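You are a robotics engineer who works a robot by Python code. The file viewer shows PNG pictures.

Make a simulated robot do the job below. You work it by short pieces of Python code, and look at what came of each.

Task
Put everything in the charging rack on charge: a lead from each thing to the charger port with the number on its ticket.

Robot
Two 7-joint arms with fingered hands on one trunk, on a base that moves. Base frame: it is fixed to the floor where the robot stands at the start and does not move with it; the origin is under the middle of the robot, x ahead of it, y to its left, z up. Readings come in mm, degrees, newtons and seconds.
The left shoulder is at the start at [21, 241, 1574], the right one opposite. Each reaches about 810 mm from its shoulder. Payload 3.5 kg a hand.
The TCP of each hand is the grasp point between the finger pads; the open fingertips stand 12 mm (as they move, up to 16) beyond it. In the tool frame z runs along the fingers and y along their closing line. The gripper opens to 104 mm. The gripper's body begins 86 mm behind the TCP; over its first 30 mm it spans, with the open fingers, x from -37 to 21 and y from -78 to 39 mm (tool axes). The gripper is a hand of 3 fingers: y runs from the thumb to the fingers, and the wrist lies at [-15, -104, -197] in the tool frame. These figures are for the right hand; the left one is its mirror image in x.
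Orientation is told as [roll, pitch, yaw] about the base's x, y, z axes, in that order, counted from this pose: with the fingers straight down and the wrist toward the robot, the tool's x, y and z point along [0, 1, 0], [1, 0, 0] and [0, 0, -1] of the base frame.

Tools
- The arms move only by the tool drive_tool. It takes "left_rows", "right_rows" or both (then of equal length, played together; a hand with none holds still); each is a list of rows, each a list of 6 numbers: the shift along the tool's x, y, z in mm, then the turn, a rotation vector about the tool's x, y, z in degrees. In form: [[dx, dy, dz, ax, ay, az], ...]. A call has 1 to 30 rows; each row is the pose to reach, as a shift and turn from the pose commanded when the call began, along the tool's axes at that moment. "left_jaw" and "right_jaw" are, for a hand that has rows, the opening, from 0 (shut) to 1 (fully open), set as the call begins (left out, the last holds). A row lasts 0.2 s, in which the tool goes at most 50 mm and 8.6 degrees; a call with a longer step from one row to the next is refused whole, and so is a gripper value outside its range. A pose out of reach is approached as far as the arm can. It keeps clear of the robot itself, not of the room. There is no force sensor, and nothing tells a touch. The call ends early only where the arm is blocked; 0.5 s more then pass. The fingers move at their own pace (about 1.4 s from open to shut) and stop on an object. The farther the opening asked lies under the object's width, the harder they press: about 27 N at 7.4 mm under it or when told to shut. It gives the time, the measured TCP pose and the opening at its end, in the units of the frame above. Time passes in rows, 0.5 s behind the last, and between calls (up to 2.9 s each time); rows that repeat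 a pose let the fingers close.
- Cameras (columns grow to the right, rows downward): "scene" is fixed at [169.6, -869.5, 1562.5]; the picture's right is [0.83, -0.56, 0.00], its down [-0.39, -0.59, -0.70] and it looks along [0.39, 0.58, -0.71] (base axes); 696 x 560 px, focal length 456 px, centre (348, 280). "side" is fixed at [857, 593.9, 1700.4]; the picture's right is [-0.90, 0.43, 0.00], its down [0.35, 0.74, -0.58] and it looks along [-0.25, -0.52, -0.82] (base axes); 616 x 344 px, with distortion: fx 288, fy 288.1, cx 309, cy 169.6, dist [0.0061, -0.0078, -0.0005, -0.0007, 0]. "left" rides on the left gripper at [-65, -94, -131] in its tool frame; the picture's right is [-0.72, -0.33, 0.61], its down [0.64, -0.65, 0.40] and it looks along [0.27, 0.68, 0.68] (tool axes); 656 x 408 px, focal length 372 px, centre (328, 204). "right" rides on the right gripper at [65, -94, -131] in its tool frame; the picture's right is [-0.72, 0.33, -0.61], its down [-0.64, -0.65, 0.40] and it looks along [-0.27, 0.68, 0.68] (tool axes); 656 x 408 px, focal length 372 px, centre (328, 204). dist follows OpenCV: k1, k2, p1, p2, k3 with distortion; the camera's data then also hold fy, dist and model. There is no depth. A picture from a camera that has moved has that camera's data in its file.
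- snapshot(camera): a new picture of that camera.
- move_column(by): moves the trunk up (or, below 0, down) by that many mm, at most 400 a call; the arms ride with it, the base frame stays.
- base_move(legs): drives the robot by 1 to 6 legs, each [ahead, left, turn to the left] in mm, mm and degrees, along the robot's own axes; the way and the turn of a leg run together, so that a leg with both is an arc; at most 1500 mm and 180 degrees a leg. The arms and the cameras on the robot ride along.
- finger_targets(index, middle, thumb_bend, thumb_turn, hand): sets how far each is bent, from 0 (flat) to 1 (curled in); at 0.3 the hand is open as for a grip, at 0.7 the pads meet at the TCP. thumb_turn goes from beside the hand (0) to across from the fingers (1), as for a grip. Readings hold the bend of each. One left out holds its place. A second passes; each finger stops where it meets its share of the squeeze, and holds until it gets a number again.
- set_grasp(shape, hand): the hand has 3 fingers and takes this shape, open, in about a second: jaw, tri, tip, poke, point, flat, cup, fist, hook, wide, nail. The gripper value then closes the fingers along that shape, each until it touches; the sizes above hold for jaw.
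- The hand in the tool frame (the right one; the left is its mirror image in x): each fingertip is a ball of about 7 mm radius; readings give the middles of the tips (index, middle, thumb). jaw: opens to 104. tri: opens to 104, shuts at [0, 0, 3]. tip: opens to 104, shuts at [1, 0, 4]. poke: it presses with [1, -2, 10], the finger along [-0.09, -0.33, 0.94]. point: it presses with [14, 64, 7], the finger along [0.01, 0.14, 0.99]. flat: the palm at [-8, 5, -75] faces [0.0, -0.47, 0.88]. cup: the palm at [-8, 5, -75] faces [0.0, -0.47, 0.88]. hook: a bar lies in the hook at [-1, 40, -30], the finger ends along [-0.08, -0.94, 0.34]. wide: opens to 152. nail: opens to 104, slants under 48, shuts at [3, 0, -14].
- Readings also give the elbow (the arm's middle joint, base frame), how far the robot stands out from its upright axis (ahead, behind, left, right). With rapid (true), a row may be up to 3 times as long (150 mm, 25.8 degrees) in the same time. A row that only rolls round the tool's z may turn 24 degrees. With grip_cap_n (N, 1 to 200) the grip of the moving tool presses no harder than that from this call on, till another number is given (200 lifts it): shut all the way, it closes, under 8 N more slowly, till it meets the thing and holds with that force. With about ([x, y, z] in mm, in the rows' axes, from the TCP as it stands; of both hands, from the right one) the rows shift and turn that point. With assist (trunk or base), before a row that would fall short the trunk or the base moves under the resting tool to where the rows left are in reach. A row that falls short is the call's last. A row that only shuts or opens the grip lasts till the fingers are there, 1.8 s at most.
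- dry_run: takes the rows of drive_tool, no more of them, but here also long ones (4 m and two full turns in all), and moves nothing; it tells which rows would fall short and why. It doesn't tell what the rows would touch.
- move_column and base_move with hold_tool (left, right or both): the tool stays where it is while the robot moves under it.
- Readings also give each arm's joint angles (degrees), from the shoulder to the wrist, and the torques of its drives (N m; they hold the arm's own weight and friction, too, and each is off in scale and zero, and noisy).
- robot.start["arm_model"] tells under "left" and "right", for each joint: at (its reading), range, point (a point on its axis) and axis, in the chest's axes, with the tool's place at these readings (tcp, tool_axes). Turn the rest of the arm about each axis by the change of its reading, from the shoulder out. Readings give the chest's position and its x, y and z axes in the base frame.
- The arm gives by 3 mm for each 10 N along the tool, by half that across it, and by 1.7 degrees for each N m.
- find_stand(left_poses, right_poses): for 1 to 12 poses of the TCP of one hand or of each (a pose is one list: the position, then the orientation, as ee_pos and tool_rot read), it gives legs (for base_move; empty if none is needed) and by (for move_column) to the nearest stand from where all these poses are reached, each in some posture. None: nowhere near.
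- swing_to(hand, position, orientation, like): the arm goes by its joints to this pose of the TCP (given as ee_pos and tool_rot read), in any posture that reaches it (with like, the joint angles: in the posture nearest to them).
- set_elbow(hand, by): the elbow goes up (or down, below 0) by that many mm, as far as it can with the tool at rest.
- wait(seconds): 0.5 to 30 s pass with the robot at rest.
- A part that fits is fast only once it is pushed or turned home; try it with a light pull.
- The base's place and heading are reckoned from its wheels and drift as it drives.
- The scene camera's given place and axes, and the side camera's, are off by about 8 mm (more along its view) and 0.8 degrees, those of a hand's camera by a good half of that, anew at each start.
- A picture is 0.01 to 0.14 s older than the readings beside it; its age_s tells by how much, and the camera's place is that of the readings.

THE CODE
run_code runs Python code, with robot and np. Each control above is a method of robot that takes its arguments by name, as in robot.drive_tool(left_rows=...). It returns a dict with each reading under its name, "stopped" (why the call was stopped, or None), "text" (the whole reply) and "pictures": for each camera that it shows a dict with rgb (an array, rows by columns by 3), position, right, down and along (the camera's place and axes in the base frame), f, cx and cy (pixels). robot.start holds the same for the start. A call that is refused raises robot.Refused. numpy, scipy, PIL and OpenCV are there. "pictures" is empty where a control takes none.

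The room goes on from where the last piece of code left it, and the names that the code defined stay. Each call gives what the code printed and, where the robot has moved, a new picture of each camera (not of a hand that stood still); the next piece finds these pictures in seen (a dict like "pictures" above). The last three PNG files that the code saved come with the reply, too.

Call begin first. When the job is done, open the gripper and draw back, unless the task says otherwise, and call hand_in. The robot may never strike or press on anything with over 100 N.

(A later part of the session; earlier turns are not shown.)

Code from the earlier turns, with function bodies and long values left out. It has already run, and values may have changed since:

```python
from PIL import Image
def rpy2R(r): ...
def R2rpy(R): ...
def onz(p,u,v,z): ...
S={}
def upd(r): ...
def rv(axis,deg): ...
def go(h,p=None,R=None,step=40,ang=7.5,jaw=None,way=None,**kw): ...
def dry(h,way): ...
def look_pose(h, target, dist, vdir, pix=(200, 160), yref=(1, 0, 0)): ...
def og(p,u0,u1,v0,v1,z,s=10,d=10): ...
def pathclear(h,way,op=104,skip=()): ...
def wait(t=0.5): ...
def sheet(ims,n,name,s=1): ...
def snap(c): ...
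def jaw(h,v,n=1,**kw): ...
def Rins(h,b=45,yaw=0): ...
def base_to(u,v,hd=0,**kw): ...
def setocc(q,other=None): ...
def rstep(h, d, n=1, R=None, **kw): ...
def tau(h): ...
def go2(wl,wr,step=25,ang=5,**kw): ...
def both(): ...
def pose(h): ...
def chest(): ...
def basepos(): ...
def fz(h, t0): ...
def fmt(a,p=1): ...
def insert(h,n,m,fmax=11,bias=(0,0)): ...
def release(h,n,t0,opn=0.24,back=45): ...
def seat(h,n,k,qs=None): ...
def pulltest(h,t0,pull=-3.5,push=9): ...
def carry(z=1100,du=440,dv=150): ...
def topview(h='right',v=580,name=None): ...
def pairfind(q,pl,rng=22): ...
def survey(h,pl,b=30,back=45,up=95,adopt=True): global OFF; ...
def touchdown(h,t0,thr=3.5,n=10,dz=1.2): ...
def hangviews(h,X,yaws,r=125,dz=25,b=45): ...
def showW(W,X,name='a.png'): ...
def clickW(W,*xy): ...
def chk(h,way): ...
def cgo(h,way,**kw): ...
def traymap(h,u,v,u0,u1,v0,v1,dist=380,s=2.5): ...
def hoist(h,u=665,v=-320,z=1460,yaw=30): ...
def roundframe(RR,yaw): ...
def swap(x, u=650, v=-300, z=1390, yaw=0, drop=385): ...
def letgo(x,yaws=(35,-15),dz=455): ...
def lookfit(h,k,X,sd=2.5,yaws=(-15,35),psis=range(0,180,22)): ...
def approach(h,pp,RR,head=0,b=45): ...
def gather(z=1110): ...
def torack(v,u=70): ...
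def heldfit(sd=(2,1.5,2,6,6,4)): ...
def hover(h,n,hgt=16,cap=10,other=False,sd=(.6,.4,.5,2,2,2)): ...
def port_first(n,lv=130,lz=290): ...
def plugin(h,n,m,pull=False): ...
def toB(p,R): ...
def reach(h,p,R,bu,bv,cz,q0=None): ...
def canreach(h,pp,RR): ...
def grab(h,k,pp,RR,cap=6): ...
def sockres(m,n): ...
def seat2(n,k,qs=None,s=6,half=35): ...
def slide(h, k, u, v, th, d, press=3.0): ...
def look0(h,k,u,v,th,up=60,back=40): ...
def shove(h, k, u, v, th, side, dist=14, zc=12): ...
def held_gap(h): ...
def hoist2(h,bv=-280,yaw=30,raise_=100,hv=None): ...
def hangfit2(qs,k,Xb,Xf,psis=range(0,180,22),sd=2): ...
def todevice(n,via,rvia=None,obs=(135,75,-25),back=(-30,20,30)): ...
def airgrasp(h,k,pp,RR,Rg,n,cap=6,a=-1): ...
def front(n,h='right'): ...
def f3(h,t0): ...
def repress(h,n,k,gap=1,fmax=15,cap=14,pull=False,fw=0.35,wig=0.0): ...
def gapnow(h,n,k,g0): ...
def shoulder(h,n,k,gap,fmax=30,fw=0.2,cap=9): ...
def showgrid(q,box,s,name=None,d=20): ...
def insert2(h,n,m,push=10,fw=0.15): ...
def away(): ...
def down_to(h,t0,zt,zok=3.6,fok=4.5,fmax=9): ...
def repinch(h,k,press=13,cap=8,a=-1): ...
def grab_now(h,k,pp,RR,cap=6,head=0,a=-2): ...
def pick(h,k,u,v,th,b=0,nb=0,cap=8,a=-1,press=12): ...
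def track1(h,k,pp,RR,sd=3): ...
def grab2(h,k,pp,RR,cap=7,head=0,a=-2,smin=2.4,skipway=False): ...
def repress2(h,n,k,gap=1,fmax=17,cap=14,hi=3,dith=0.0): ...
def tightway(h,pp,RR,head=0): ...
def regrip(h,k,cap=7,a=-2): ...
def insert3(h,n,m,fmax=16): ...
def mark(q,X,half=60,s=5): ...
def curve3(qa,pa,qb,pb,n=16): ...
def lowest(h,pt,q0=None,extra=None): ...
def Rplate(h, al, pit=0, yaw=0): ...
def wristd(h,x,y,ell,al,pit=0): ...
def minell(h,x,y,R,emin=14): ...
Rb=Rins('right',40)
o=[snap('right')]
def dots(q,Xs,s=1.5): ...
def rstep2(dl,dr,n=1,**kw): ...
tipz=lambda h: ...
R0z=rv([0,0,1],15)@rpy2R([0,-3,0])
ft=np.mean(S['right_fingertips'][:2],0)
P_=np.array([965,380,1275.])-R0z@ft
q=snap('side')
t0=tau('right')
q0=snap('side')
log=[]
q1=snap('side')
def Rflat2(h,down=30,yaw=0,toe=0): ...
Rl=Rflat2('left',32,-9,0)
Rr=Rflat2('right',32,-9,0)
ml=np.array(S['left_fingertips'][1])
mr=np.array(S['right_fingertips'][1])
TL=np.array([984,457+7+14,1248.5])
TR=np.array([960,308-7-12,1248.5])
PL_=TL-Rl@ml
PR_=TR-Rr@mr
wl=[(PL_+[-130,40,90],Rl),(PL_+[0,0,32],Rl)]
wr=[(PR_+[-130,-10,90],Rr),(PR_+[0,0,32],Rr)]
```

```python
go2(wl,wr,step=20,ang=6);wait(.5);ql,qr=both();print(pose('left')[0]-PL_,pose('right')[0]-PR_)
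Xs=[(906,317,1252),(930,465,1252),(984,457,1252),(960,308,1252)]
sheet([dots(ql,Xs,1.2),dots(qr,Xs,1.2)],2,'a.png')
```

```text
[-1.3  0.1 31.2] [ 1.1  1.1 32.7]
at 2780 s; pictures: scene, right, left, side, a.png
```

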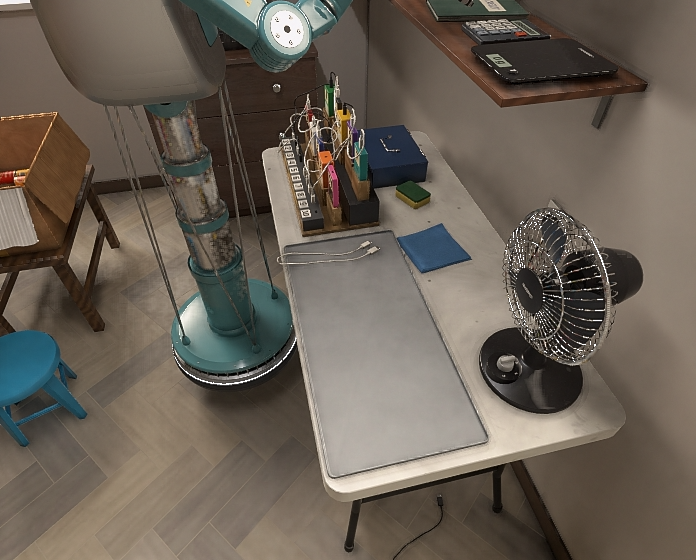

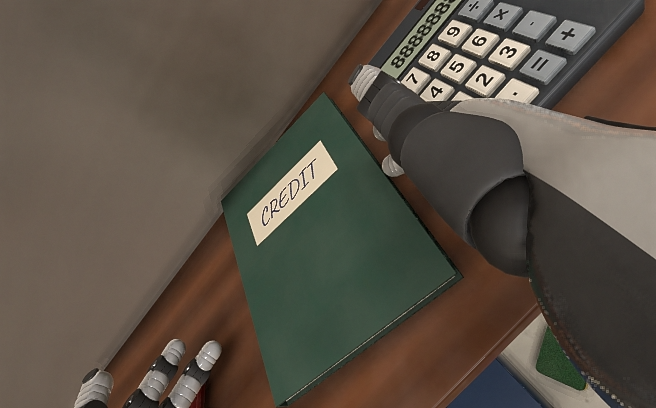

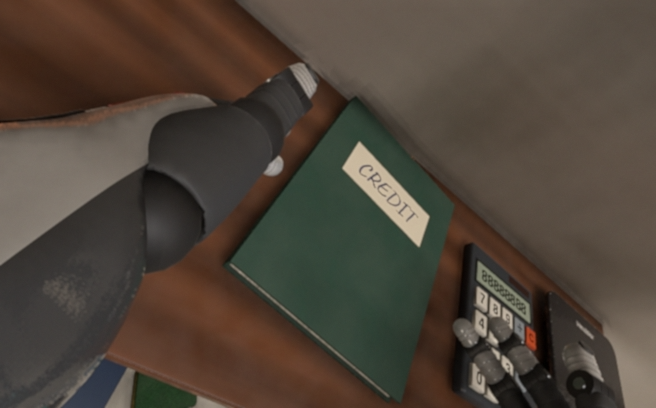

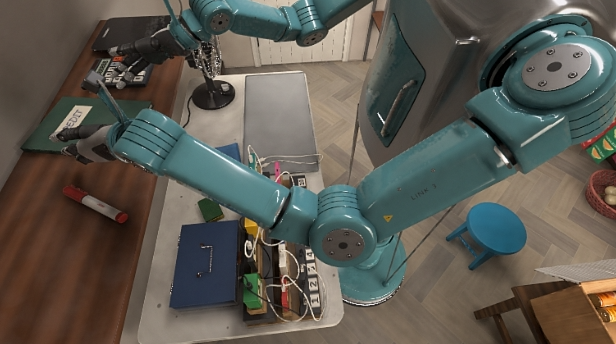

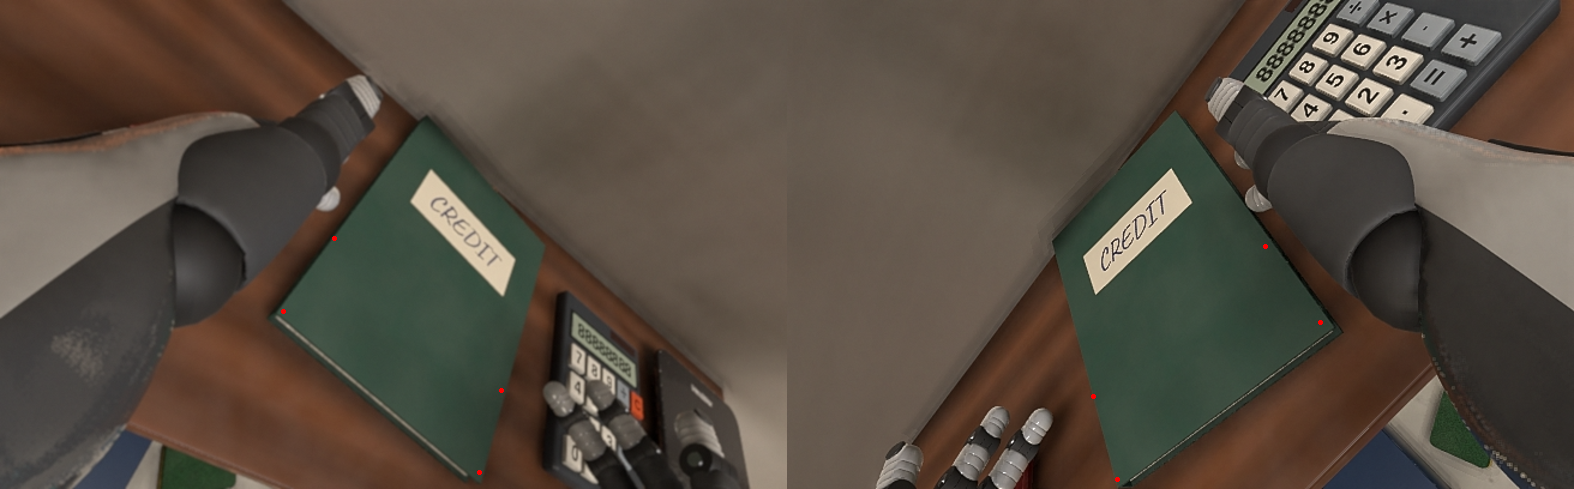

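```python
mt=lambda h:pose(h)[0]+pose(h)[1]@np.array(S[h+'_fingertips'][1])
rstep2(TL-mt('left'),TR-mt('right'),4);rstep2(TL-mt('left'),TR-mt('right'));print(mt('left'),mt('right'))
wv=np.array([0.156,0.988,0]);tl,tr=tau('left'),tau('right');s0=(mt('left')-mt('right'))@wv
for i in range(12):
    rstep2(-2*wv,2*wv);fl,fr=f3('left',tl),f3('right',tr);sep=(mt('left')-mt('right'))@wv;print(i,'cmd %.1f sep %.1f'%(s0-4*(i+1),sep),fmt(mt('left')),fmt(mt('right')),fmt(fl,0),fmt(fr,0))
    if sep-(s0-4*(i+1))>6.5: break
q0=snap('side');rstep2([-40,0,0],[-40,0,0],8);q1=snap('side');print(mt('left'),mt('right'),fmt(f3('left',tl),0),fmt(f3('right',tr),0))
sheet([Image.fromarray(q['rgb']).crop((20,60,200,180)).resize((720,480),Image.BICUBIC) for q in (q0,q1)],2,'b.png')
```

```text
[ 984.3  477.1 1248.3] [ 958.8  289.2 1249.7]
0 cmd 185.6 sep 187.7 [983.8 475.7 1248.6] [957.4 289.9 1248.0] [0 0 0] [2 2 -1]
1 cmd 181.6 sep 184.3 [982.6 474.2 1248.6] [957.9 291.6 1249.2] [-1 1 0] [-0 0 0]
2 cmd 177.6 sep 178.7 [984.6 471.4 1248.1] [959.4 294.6 1250.3] [-1 1 0] [-1 -0 0]
3 cmd 173.6 sep 172.2 [983.9 467.8 1248.0] [959.0 297.4 1248.8] [1 -1 -0] [0 0 -0]
4 cmd 169.6 sep 169.6 [983.0 465.6 1247.9] [959.8 297.6 1248.8] [-0 0 0] [-1 -1 -0]
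5 cmd 165.6 sep 167.1 [982.1 465.3 1248.8] [959.3 299.8 1248.0] [-0 1 0] [-0 -1 -0]
6 cmd 161.6 sep 162.1 [982.1 462.4 1247.7] [961.9 301.5 1251.0] [1 2 -1] [-1 -2 -1]
7 cmd 157.6 sep 162.4 [983.9 463.9 1248.8] [959.0 303.4 1249.4] [0 2 -1] [1 -0 -1]
8 cmd 153.6 sep 159.8 [984.8 464.1 1248.3] [964.0 305.6 1249.1] [0 4 0] [-6 -8 -0]
9 cmd 149.6 sep 160.3 [987.1 467.2 1249.5] [957.1 309.7 1247.0] [0 3 -1] [-1 -6 2]
[ 946.3  465.6 1249. ] [ 918.1  310.  1247. ] [2 5 2] [-1 -7 2]
at 2792 s; pictures: scene, right, left, side, b.png
```

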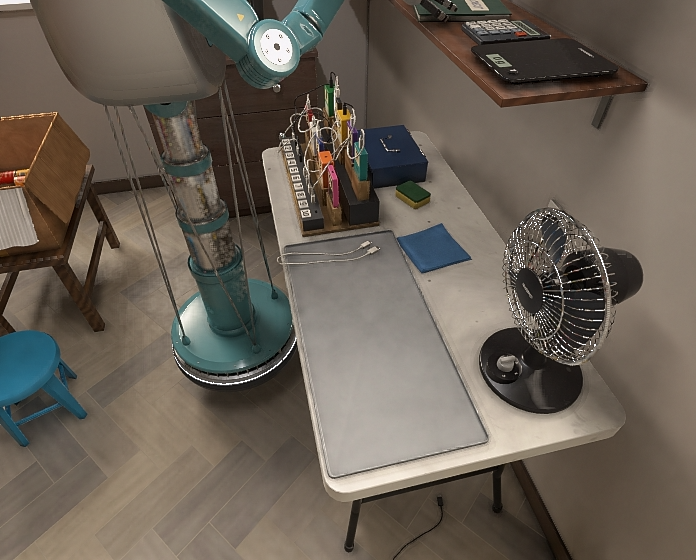

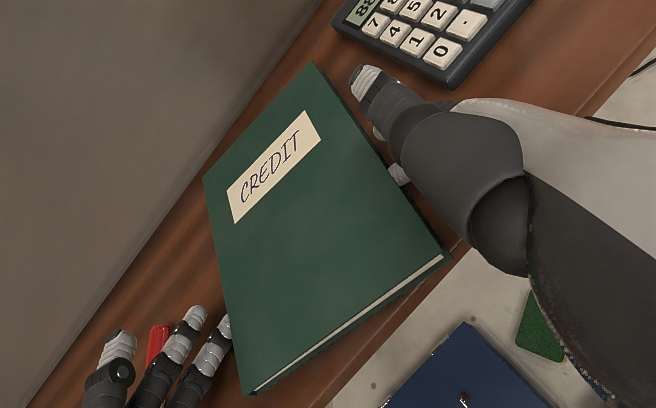

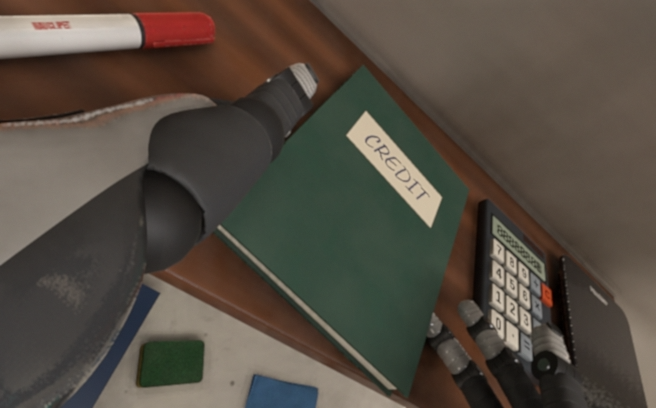

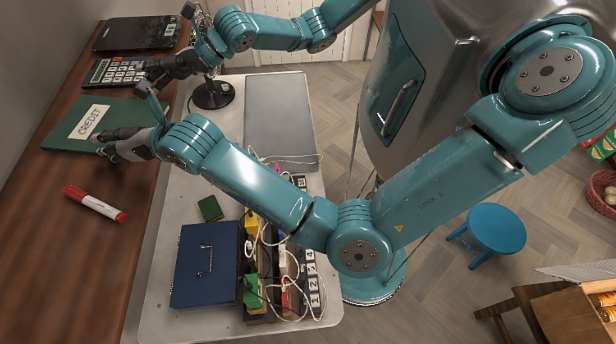

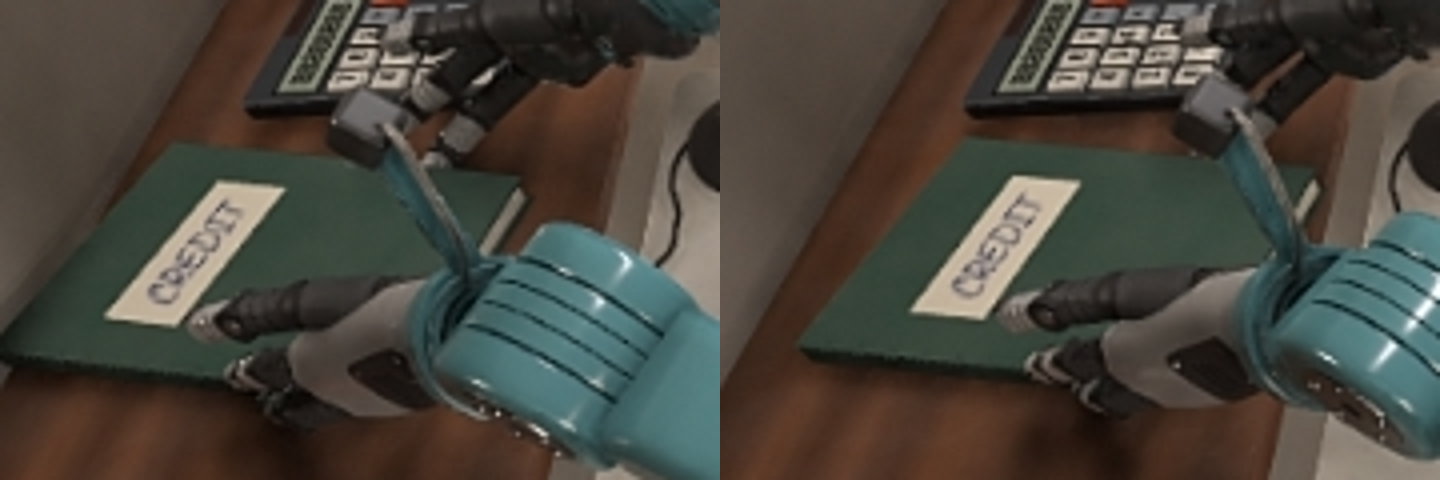

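```python
rstep2([-76,1,0],[-58,-1,0],12);wait(.5);print(mt('left'),mt('right'));rstep2([0,22,0],[0,-20,0],4);rstep2([-10,5,45],[-10,-5,45],4);wait(.5);ql,qr=both()
sheet([dots(ql,[],1.2),dots(qr,[],1.2)],2,'a.png')
```

```text
[ 868.9  468.2 1249. ] [ 858.5  308.7 1248.4]
at 2799 s; pictures: scene, right, left, side, a.png
```

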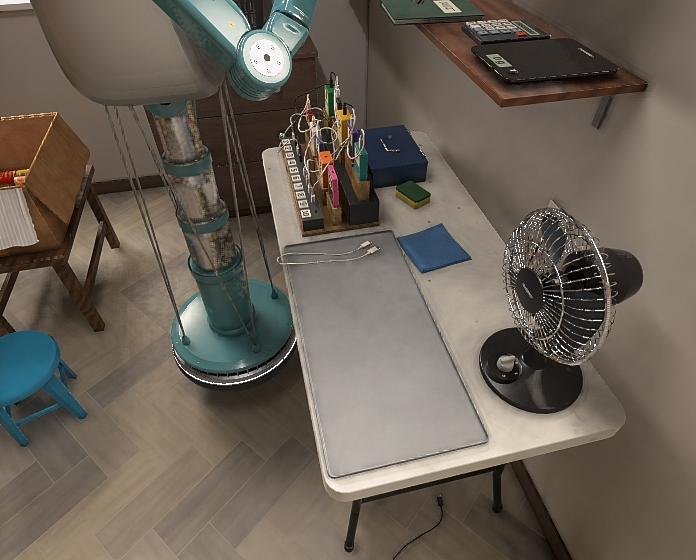

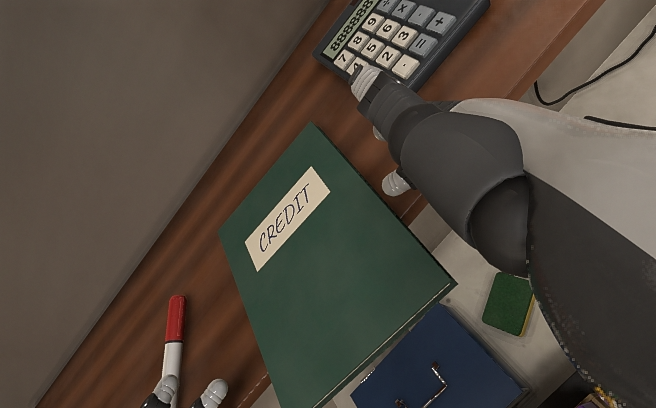

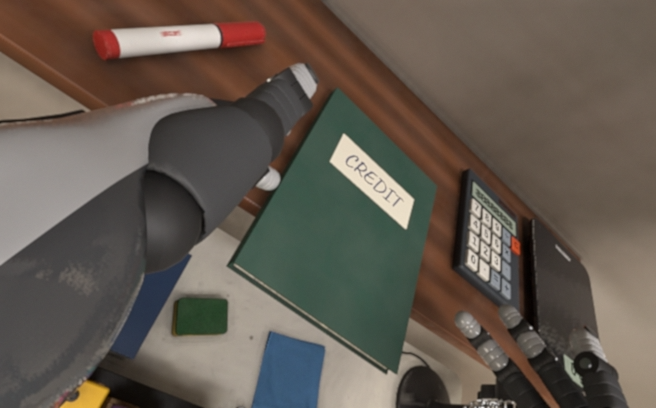

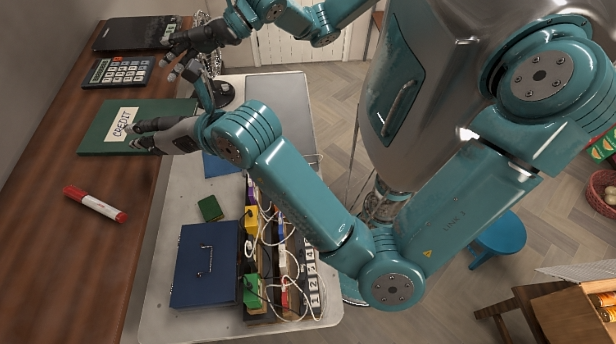

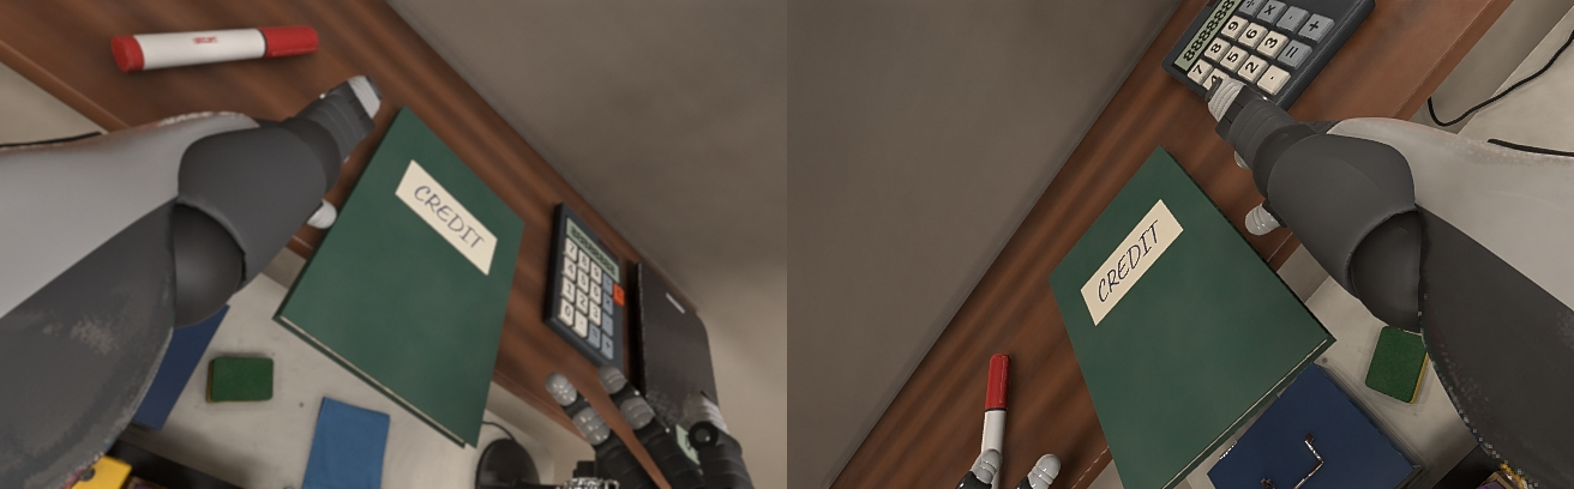

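```python
BOOK1={k:onz(ql,*p,1252) for k,p in dict(nl=(230,263),nr=(397,373),fl=(336,89),fr=(437,187)).items()};print(BOOK1,onz(qr,452,283,1252),onz(qr,310,122,1252))
a=np.array([690,560,1400.]);b=np.array([690,220,1380.]);go2([(pose('left')[0]+[-60,40,40],pose('left')[1]),(a,Rins('left'))],[(pose('right')[0]+[-60,-30,40],pose('right')[1]),(b,Rins('right'))],step=25)
for h in('left','right'): upd(robot.set_grasp(shape='tip',hand=h));jaw(h,0.3,n=2,grip_cap_n=200)
base_to(150,385);base_to(150,230);go2([(np.array([540,430,1440.]),Rins('left'))],[(np.array([620,20,1330.]),Rins('right'))],step=25)
upd(robot.move_column(by=-290));print(S['stopped'],chest()[0],pose('left')[0],pose('right')[0],S['left_elbow'],basepos(),S['stands out'])
```

```text
{'nl': array([ 806.7,  469.9, 1252. ]), 'nr': array([ 798.2,  313.6, 1252. ]), 'fl': array([1014.3,  452.9, 1252. ]), 'fr': array([1005.1,  297.7, 1252. ])} [ 795.3  313.6 1252. ] [1007.1  299.  1252. ]
None [ 197.9  230.3 1203.2] [ 549.6  427.1 1139.1] [ 619.5   17.7 1038.7] [601.8, 541.4, 1147.8] (array([155.1, 230.6]), 0.41711911946743285) [485.0, 240.0, 591.0, 594.0]
at 2823 s; pictures: scene, right, left, side
```

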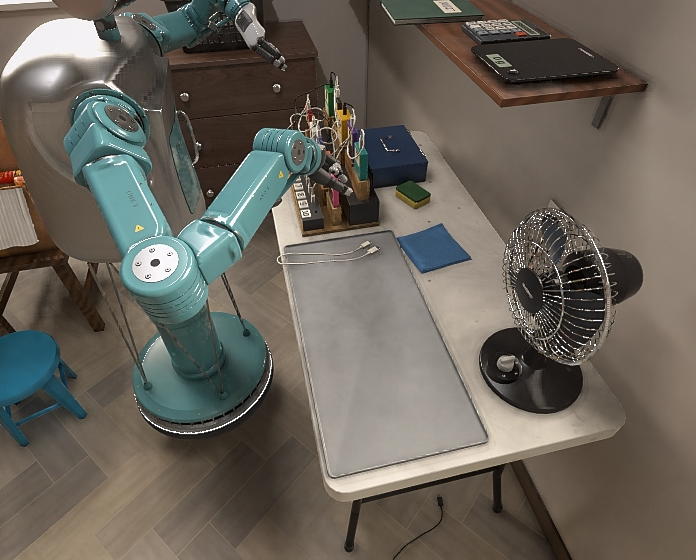

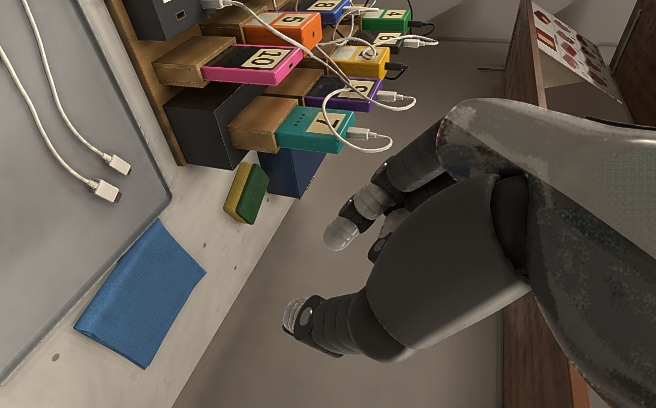

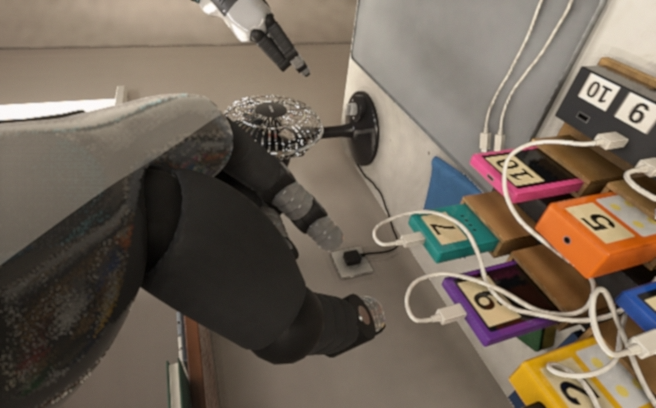

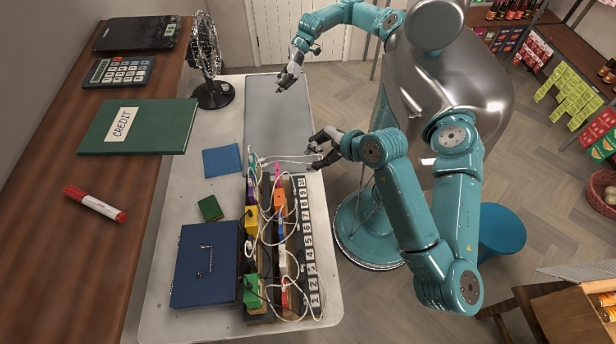

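```python
go('left',np.array([500,450,1190.]),Rins('left'));base_to(255,230);print(basepos(),S['stopped'],chest()[0])
p,R=look_pose('right',np.array([880,100,745.]),330,[0.45,0.25,-1],(170,190),(1,0.5,0));cgo('right',[(p,R)],step=25);wait(.5);q=setocc(snap('right'));og(q,760,1000,-20,220,744,3.5,20).save('b.png')
for pit,yw in ((0,0),(-10,0),(-10,15),(-20,0)):
    Rz=rpy2R([0,pit,yw]);print(pit,yw,dry('right',[(np.array([900,45,800.]),Rz),(np.array([935,45,750.]),Rz),(np.array([800,45,890.]),Rz)])[:170].replace('\n',' '))
```

```text
go err left 61.4 1.7
(array([251.2, 230.6]), -0.18288088053256857) None [ 296.6  230.1 1202.7]
0 0 every row is in reach right fingertips at the last pose, as now bent (base frame): [[741.0, -309.0, 887.0], [713.0, -305.0, 938.0], [699.0, -288.0, 888.0]]
-10 0 every row is in reach right fingertips at the last pose, as now bent (base frame): [[741.0, -309.0, 891.0], [705.0, -301.0, 937.0], [699.0, -288.0, 884.0]]
-10 15 every row is in reach right fingertips at the last pose, as now bent (base frame): [[743.0, -303.0, 891.0], [707.0, -305.0, 937.0], [698.0, -294.0, 884.0]]
-20 0 every row is in reach right fingertips at the last pose, as now bent (base frame): [[741.0, -309.0, 895.0], [698.0, -298.0, 934.0], [701.0, -289.0, 880.0]]
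at 2828 s; pictures: scene, right, left, side, b.png
```

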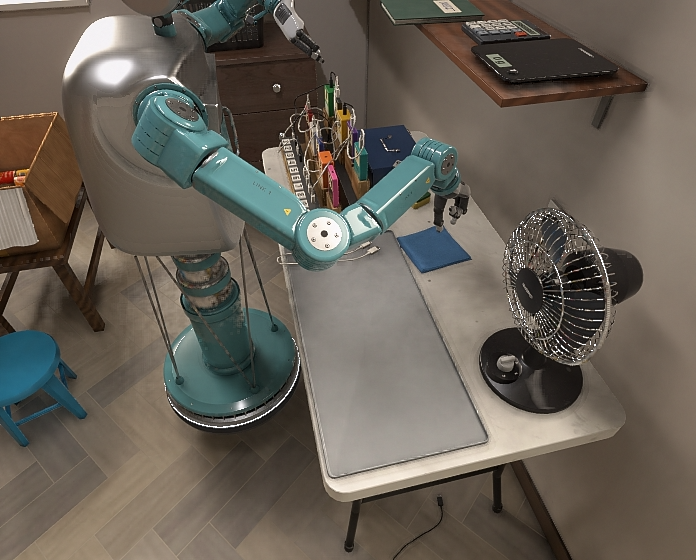

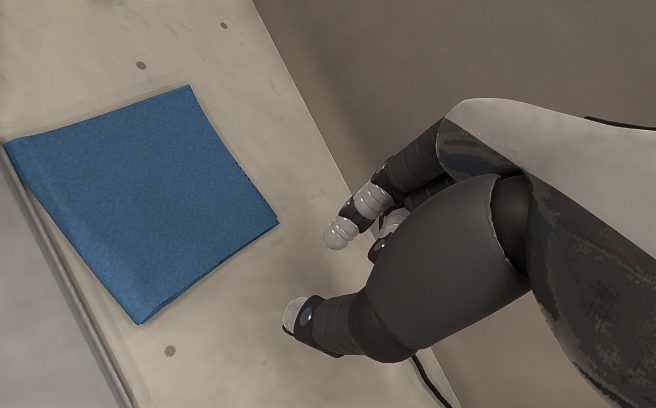

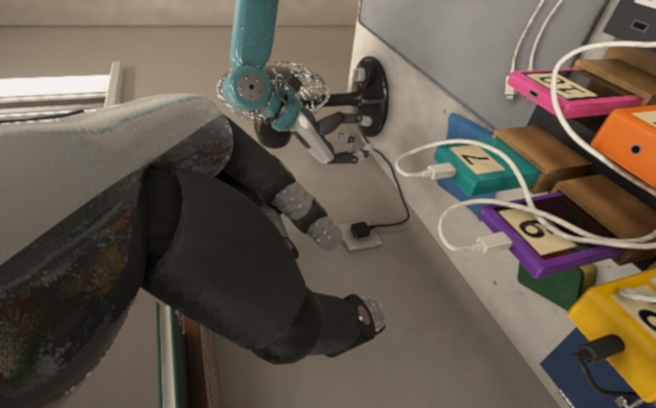

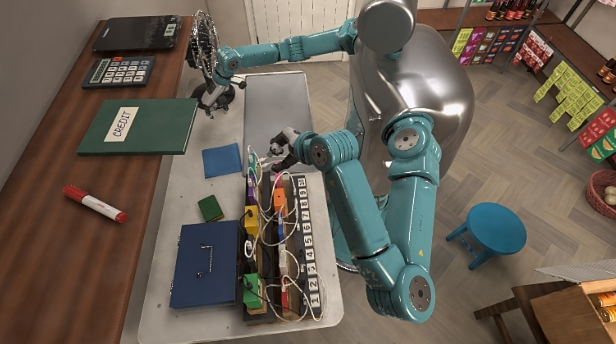

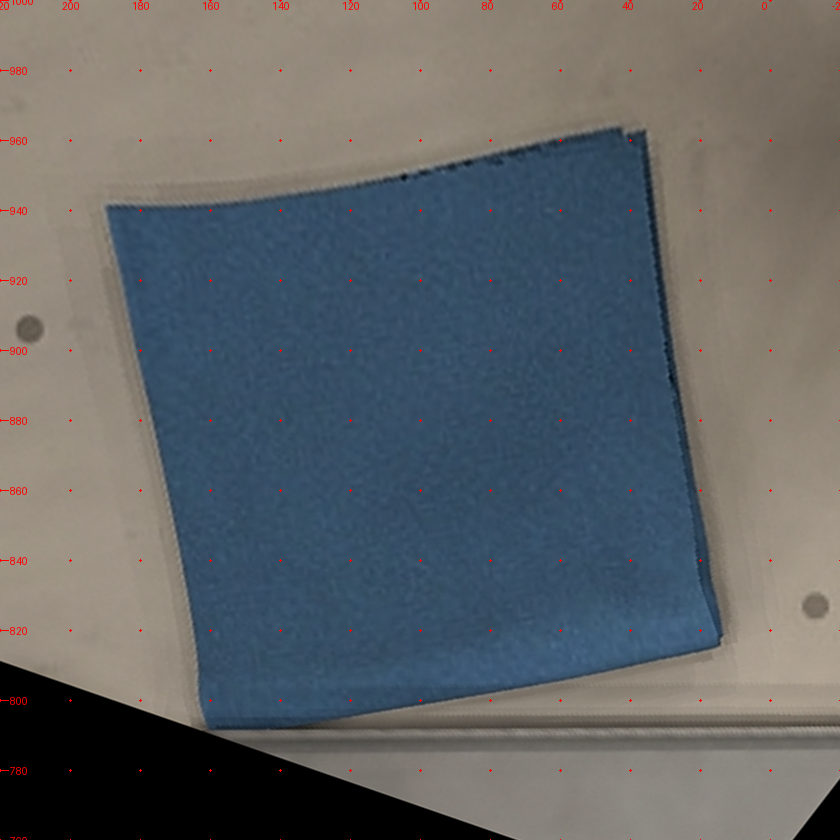

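```python
jaw('right',0.6,n=4,grip_cap_n=200);Rz=rpy2R([0,6,0]);it=np.array(S['right_fingertips'][0]);print(S['right_fingertips'])
ix=lambda:pose('right')[0]+pose('right')[1]@np.array(S['right_fingertips'][0])
P_=np.array([976,52,760.])-Rz@it;chk('right',[(P_+[0,0,40],Rz),(P_-[0,0,13],Rz)]);go('right',way=[(P_+[-10,0,40],Rz),(P_,Rz)],step=18);t0=tau('right');log=[]
for i in range(16):
    rstep('right',[0,0,-1.2]);f=fz('right',t0);z=ix()[2];log.append('%.1f:%.0f'%(z,f))
    if f>3 or z<745: break
print(' '.join(log),ix());ZI=ix()[2];rstep('right',[0,0,1.5]);o=[snap('right')];log=[];t0=tau('right');u0=ix()[0]
for i in range(7):
    rstep('right',[-4,0,0.5*(ZI+0.5-ix()[2])]);log.append('%.0f %s %s'%(u0-4*(i+1),fmt(ix()),fmt(f3('right',t0),0)))
print(' | '.join(log));o.append(snap('right'));sheet(o,2,'a.png')
```

```text
[[0.5, 37.7, 4.0], [-9.4, -4.2, -47.3], [0.7, -39.6, 2.9]]
Traceback (most recent call last):
  File "code320", line 3, in <module>
    P_=np.array([976,52,760.])-Rz@it;chk('right',[(P_+[0,0,40],Rz),(P_-[0,0,13],Rz)]);go('right',way=[(P_+[-10,0,40],Rz),(P_,Rz)],step=18);t0=tau('right');log=[]
                                     ~~~^^^^^^^^^^^^^^^^^^^^^^^^^^^^^^^^^^^^^^^^^^^^^
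  File "code87", line 4, in chk
    if 'every row is in reach' not in t: raise Exception(t.split('\n')[0])
                                         ^^^^^^^^^^^^^^^^^^^^^^^^^^^^^^^^^
Exception: right hand would fall short: row 2 (row 2: the arm is stretched; short by 24.0 mm and 0.0 degrees; the last pose is in reach with the trunk moved by -100.0 mm; with assist the robot looks for a place from which the rows are in reach)
at 2830 s; pictures: scene, right, side
```

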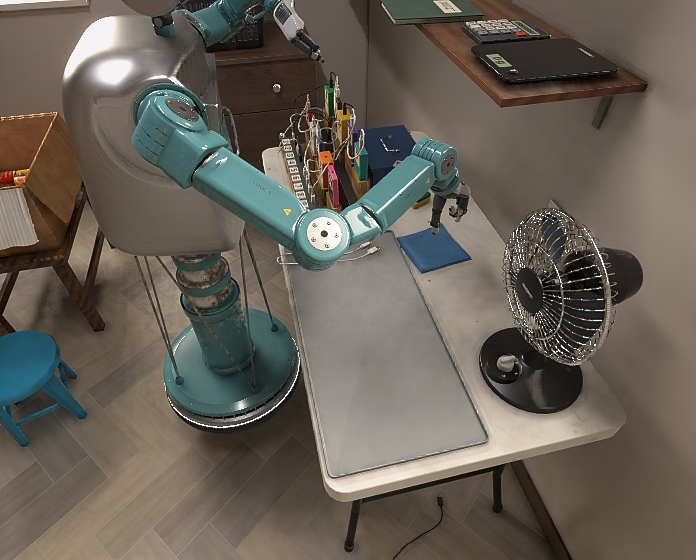

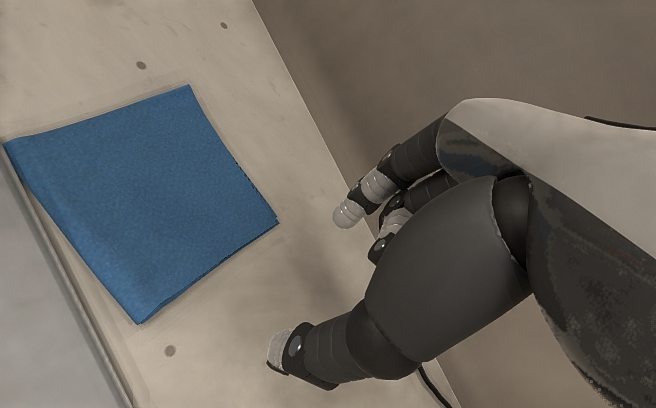

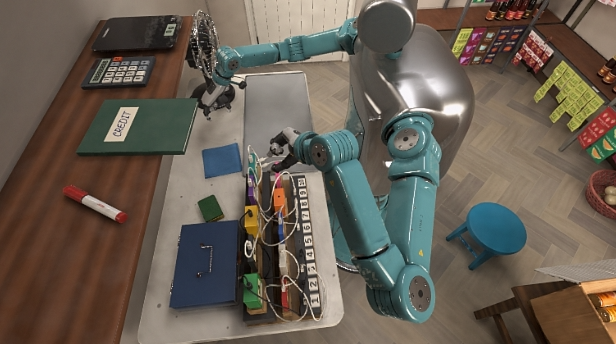

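```python
base_to(280,240);upd(robot.move_column(by=-30));print(S['stopped'],basepos(),chest()[0],pose('left')[0],S['left_elbow'])
chk('right',[(P_+[0,0,40],Rz),(P_-[0,0,13],Rz)]);go('right',way=[(P_+[-10,0,40],Rz),(P_,Rz)],step=18);t0=tau('right');log=[]
for i in range(16):
    rstep('right',[0,0,-1.2]);f=fz('right',t0);z=ix()[2];log.append('%.1f:%.0f'%(z,f))
    if f>3 or z<745: break
print(' '.join(log),ix());ZI=ix()[2];rstep('right',[0,0,1.5]);o=[snap('right')];log=[];t0=tau('right');u0=ix()[0]
for i in range(7):
    rstep('right',[-4,0,0.5*(ZI+0.5-ix()[2])]);log.append('%.0f %s %s'%(u0-4*(i+1),fmt(ix()),fmt(f3('right',t0),0)))
print(' | '.join(log));o.append(snap('right'));sheet(o,2,'a.png')
```

```text
None (array([278. , 241.4]), -0.08288088053256715) [ 333.3  239.9 1173.6] [ 677.3  441.5 1111.5] [724.5, 494.0, 1119.2]
756.8:0 756.7:0 754.1:1 754.5:0 753.8:0 751.3:1 750.0:1 749.2:1 748.3:1 748.8:4 [976.5  52.5 748.8]
971 [973.2 50.9 748.9] [-2 -0 1] | 967 [967.5 50.3 747.8] [-0 0 -0] | 963 [963.8 51.0 750.9] [-0 -0 0] | 959 [958.9 49.6 748.3] [-2 0 1] | 955 [955.3 50.4 747.3] [-0 0 -0] | 951 [951.2 49.2 750.7] [0 0 -1] | 947 [949.4 49.7 749.2] [-0 0 0]
at 2844 s; pictures: scene, right, left, side, a.png
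```

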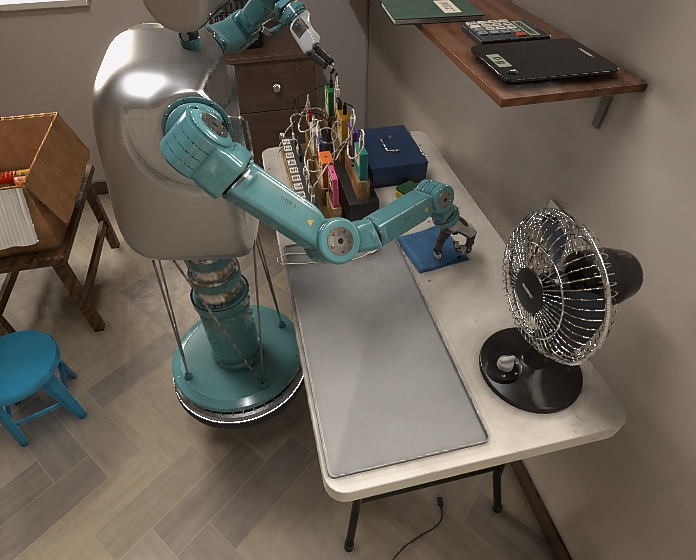

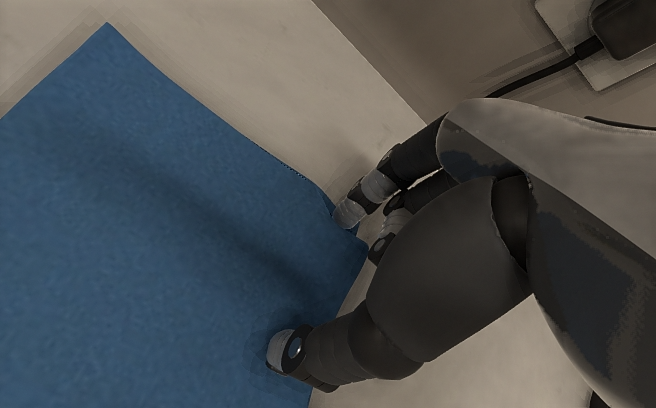

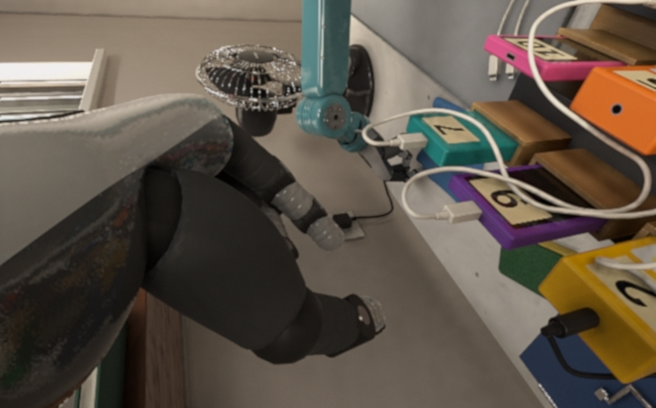

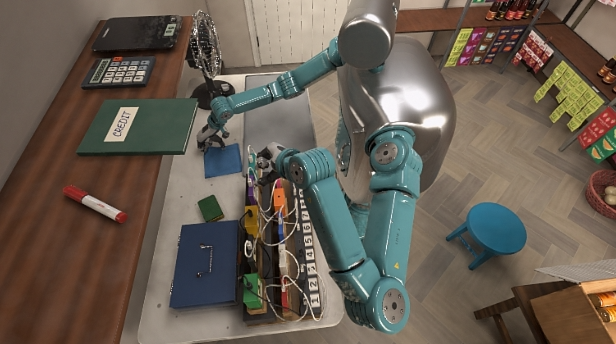

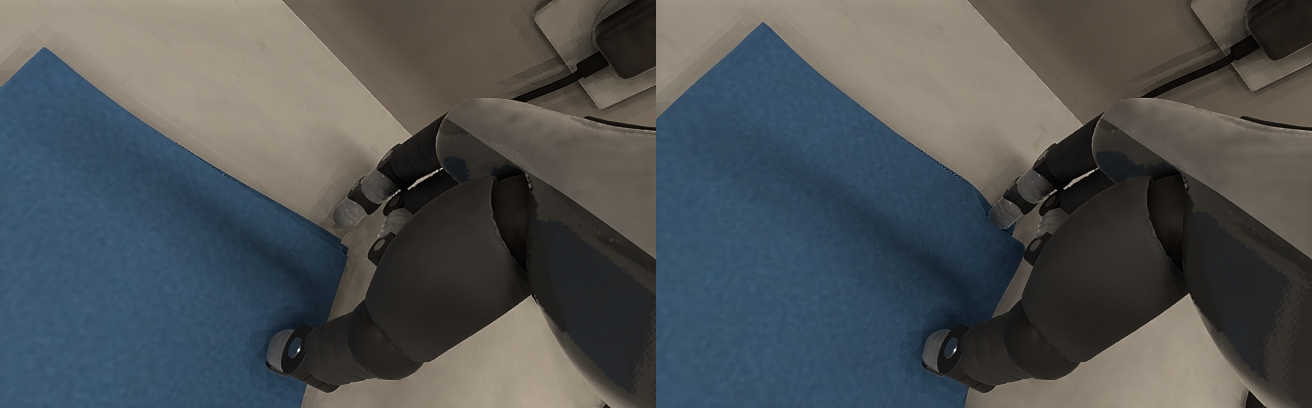

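```python
o=[];log=[];u0=ix()[0];sd=[snap('side')]
for i in range(6):
    rstep('right',[-4,0,0.5*(ZI+0.3-ix()[2])]);log.append('%.0f %s %s'%(u0-4*(i+1),fmt(ix()),fmt(f3('right',t0),0)))
    if i%2: o.append(snap('right'));sd.append(snap('side'))
    if ix()[0]-(u0-4*(i+1))>4.5: break
print(' | '.join(log));sheet([Image.fromarray(q['rgb']).crop((100,0,460,408)) for q in o],3,'a.png');sheet([Image.fromarray(q['rgb']).crop((180,120,260,200)).resize((360,360),Image.BICUBIC) for q in sd],4,'b.png')
```

```text
945 [944.4 48.8 749.7] [1 1 -0] | 941 [939.7 50.1 751.1] [0 1 -0] | 937 [936.6 48.8 748.6] [-0 0 2] | 933 [933.9 51.2 748.3] [2 1 2] | 929 [928.7 50.4 749.9] [1 0 -0] | 925 [924.7 50.2 750.5] [0 0 1]
at 2848 s; pictures: scene, right, side, a.png, b.png
```

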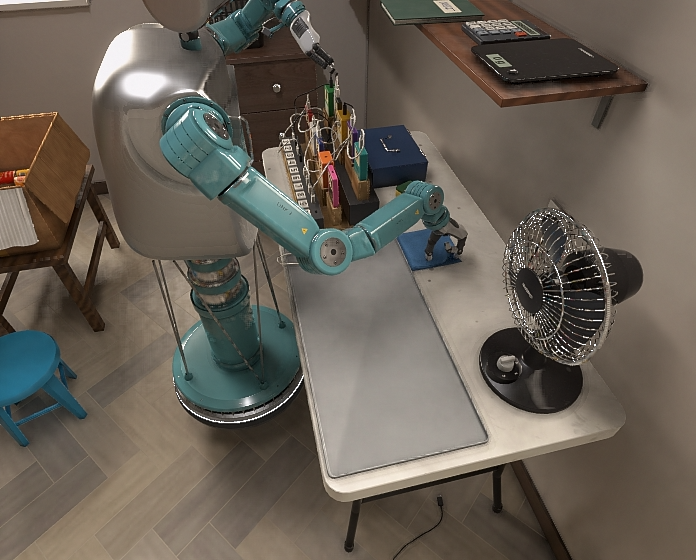

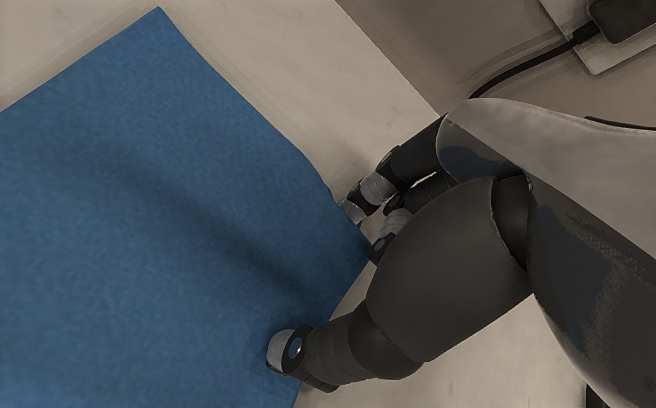

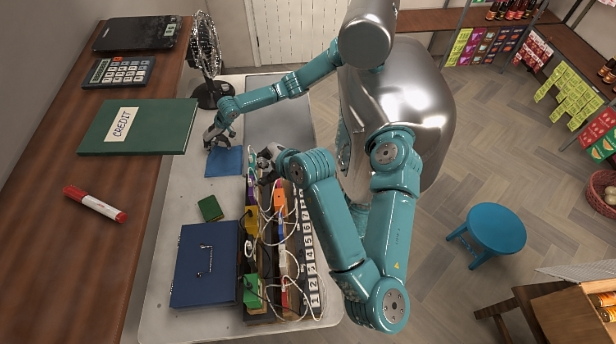

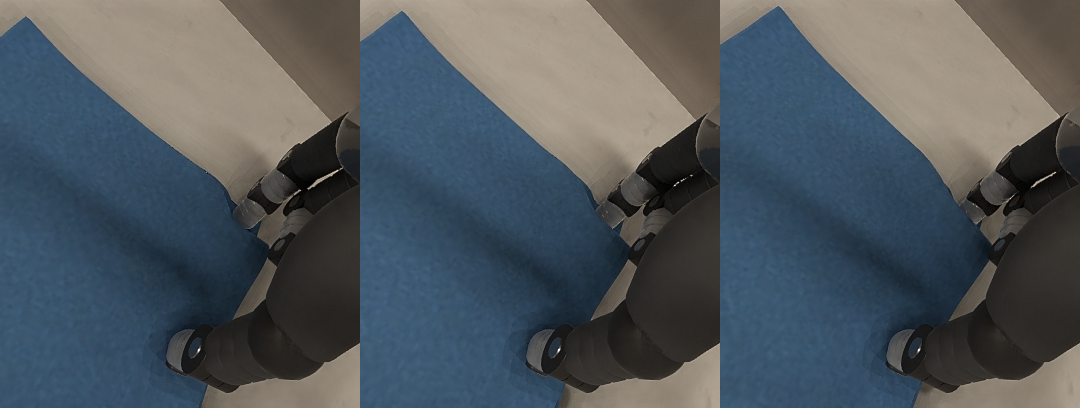

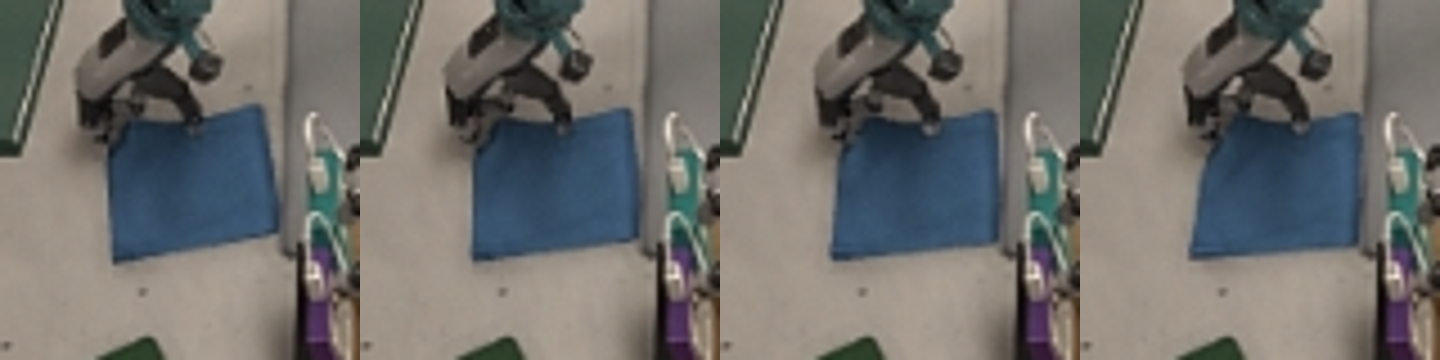

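```python
rstep('right',[38,0,1],8);rstep('right',[0,0,30],3)
p,R=look_pose('right',np.array([880,100,745.]),330,[0.45,0.25,-1],(170,190),(1,0.5,0));go('right',p,R,step=25);wait(1);q=setocc(snap('right'));og(q,760,1000,-20,220,744,3.5,20).save('b.png')
```

```text
at 2854 s; pictures: scene, right, side, b.png
```

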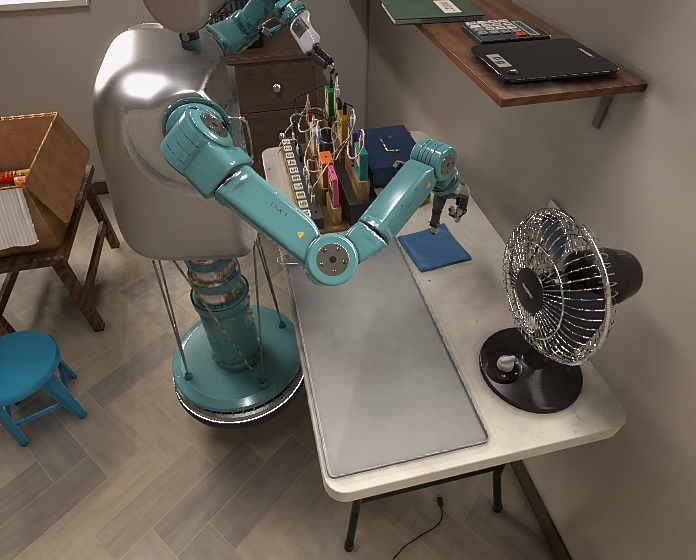

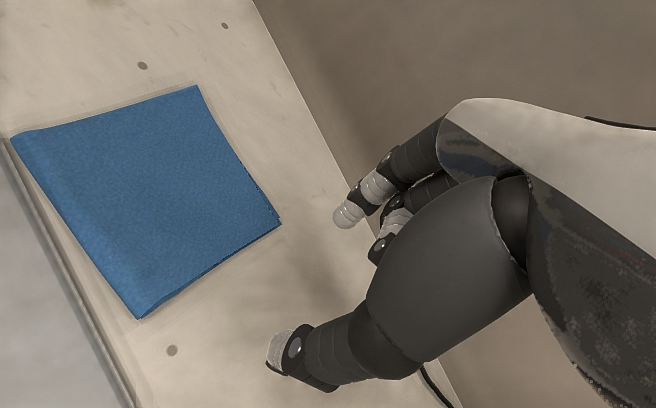

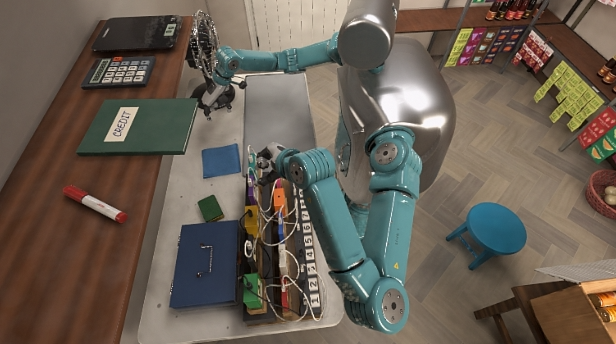

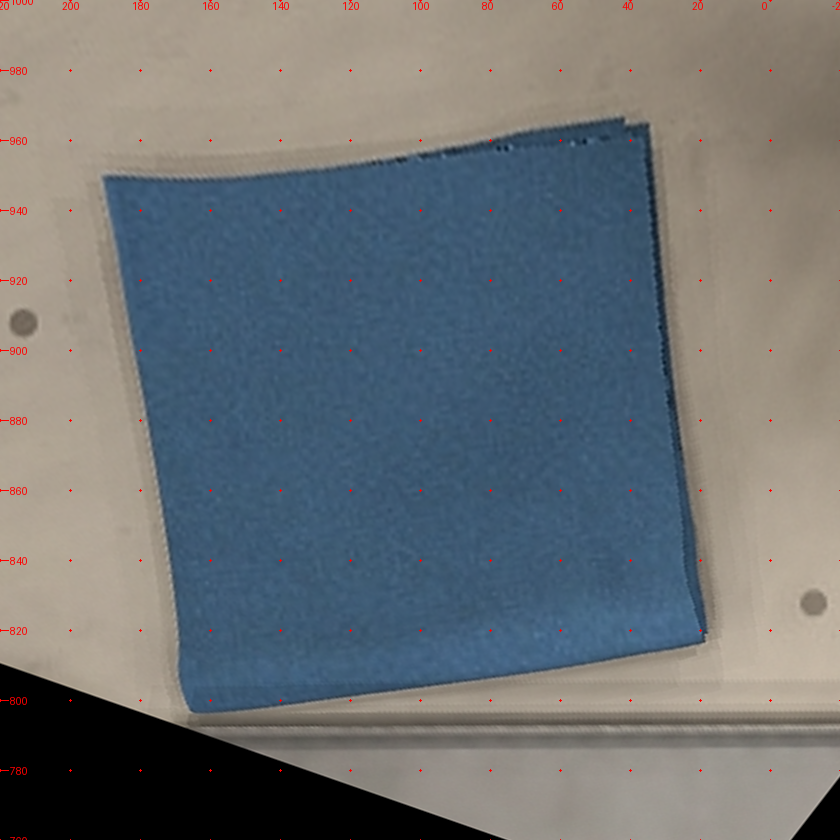

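```python
go('right',np.array([700,10,1040.]),Rins('right'),step=25);base_to(130,240);upd(robot.move_column(by=320));print(S['stopped'],chest()[0],pose('left')[0],pose('right')[0])
base_to(130,20);base_to(200,20);print(basepos())
SC=np.array([995,15,1250.]);V=[]
pl_,Rl_=look_pose('left',SC,420,[0.9,-0.45,-0.6],(170,190),(-0.2,-1,0.2));pr_,Rr_=look_pose('right',SC,420,[0.9,0.55,-0.5],(170,190),(-0.3,1,0.2));print(pl_,pr_)
chk('left',[(pl_,Rl_)]);chk('right',[(pr_,Rr_)]);print(pathclear('left',[(pl_,Rl_)],30,()),pathclear('right',[(pr_,Rr_)],60,()))
go2([(pl_,Rl_)],[(pr_,Rr_)],step=25);wait(.5);ql,qr=both();V=[ql,qr]
sheet([Image.fromarray(ql['rgb']).crop((256,0,656,408)).resize((800,816),Image.BICUBIC),Image.fromarray(qr['rgb']).crop((0,0,400,408)).resize((800,816),Image.BICUBIC)],2,'a.png')
```

```text
go err right 3.2 0.3
None [ 132.8  236.8 1492.5] [ 529.3  439.5 1429.7] [ 553.3    7.6 1356.3]
(array([195.8,  23.7]), -0.38288088053256786)
[ 825.2  107.9 1444.9] [ 819.3  -97.  1430.5]
(77.2, 'shelf2') (96.0, 'shelf2')
at 2870 s; pictures: scene, right, left, side, a.png
```

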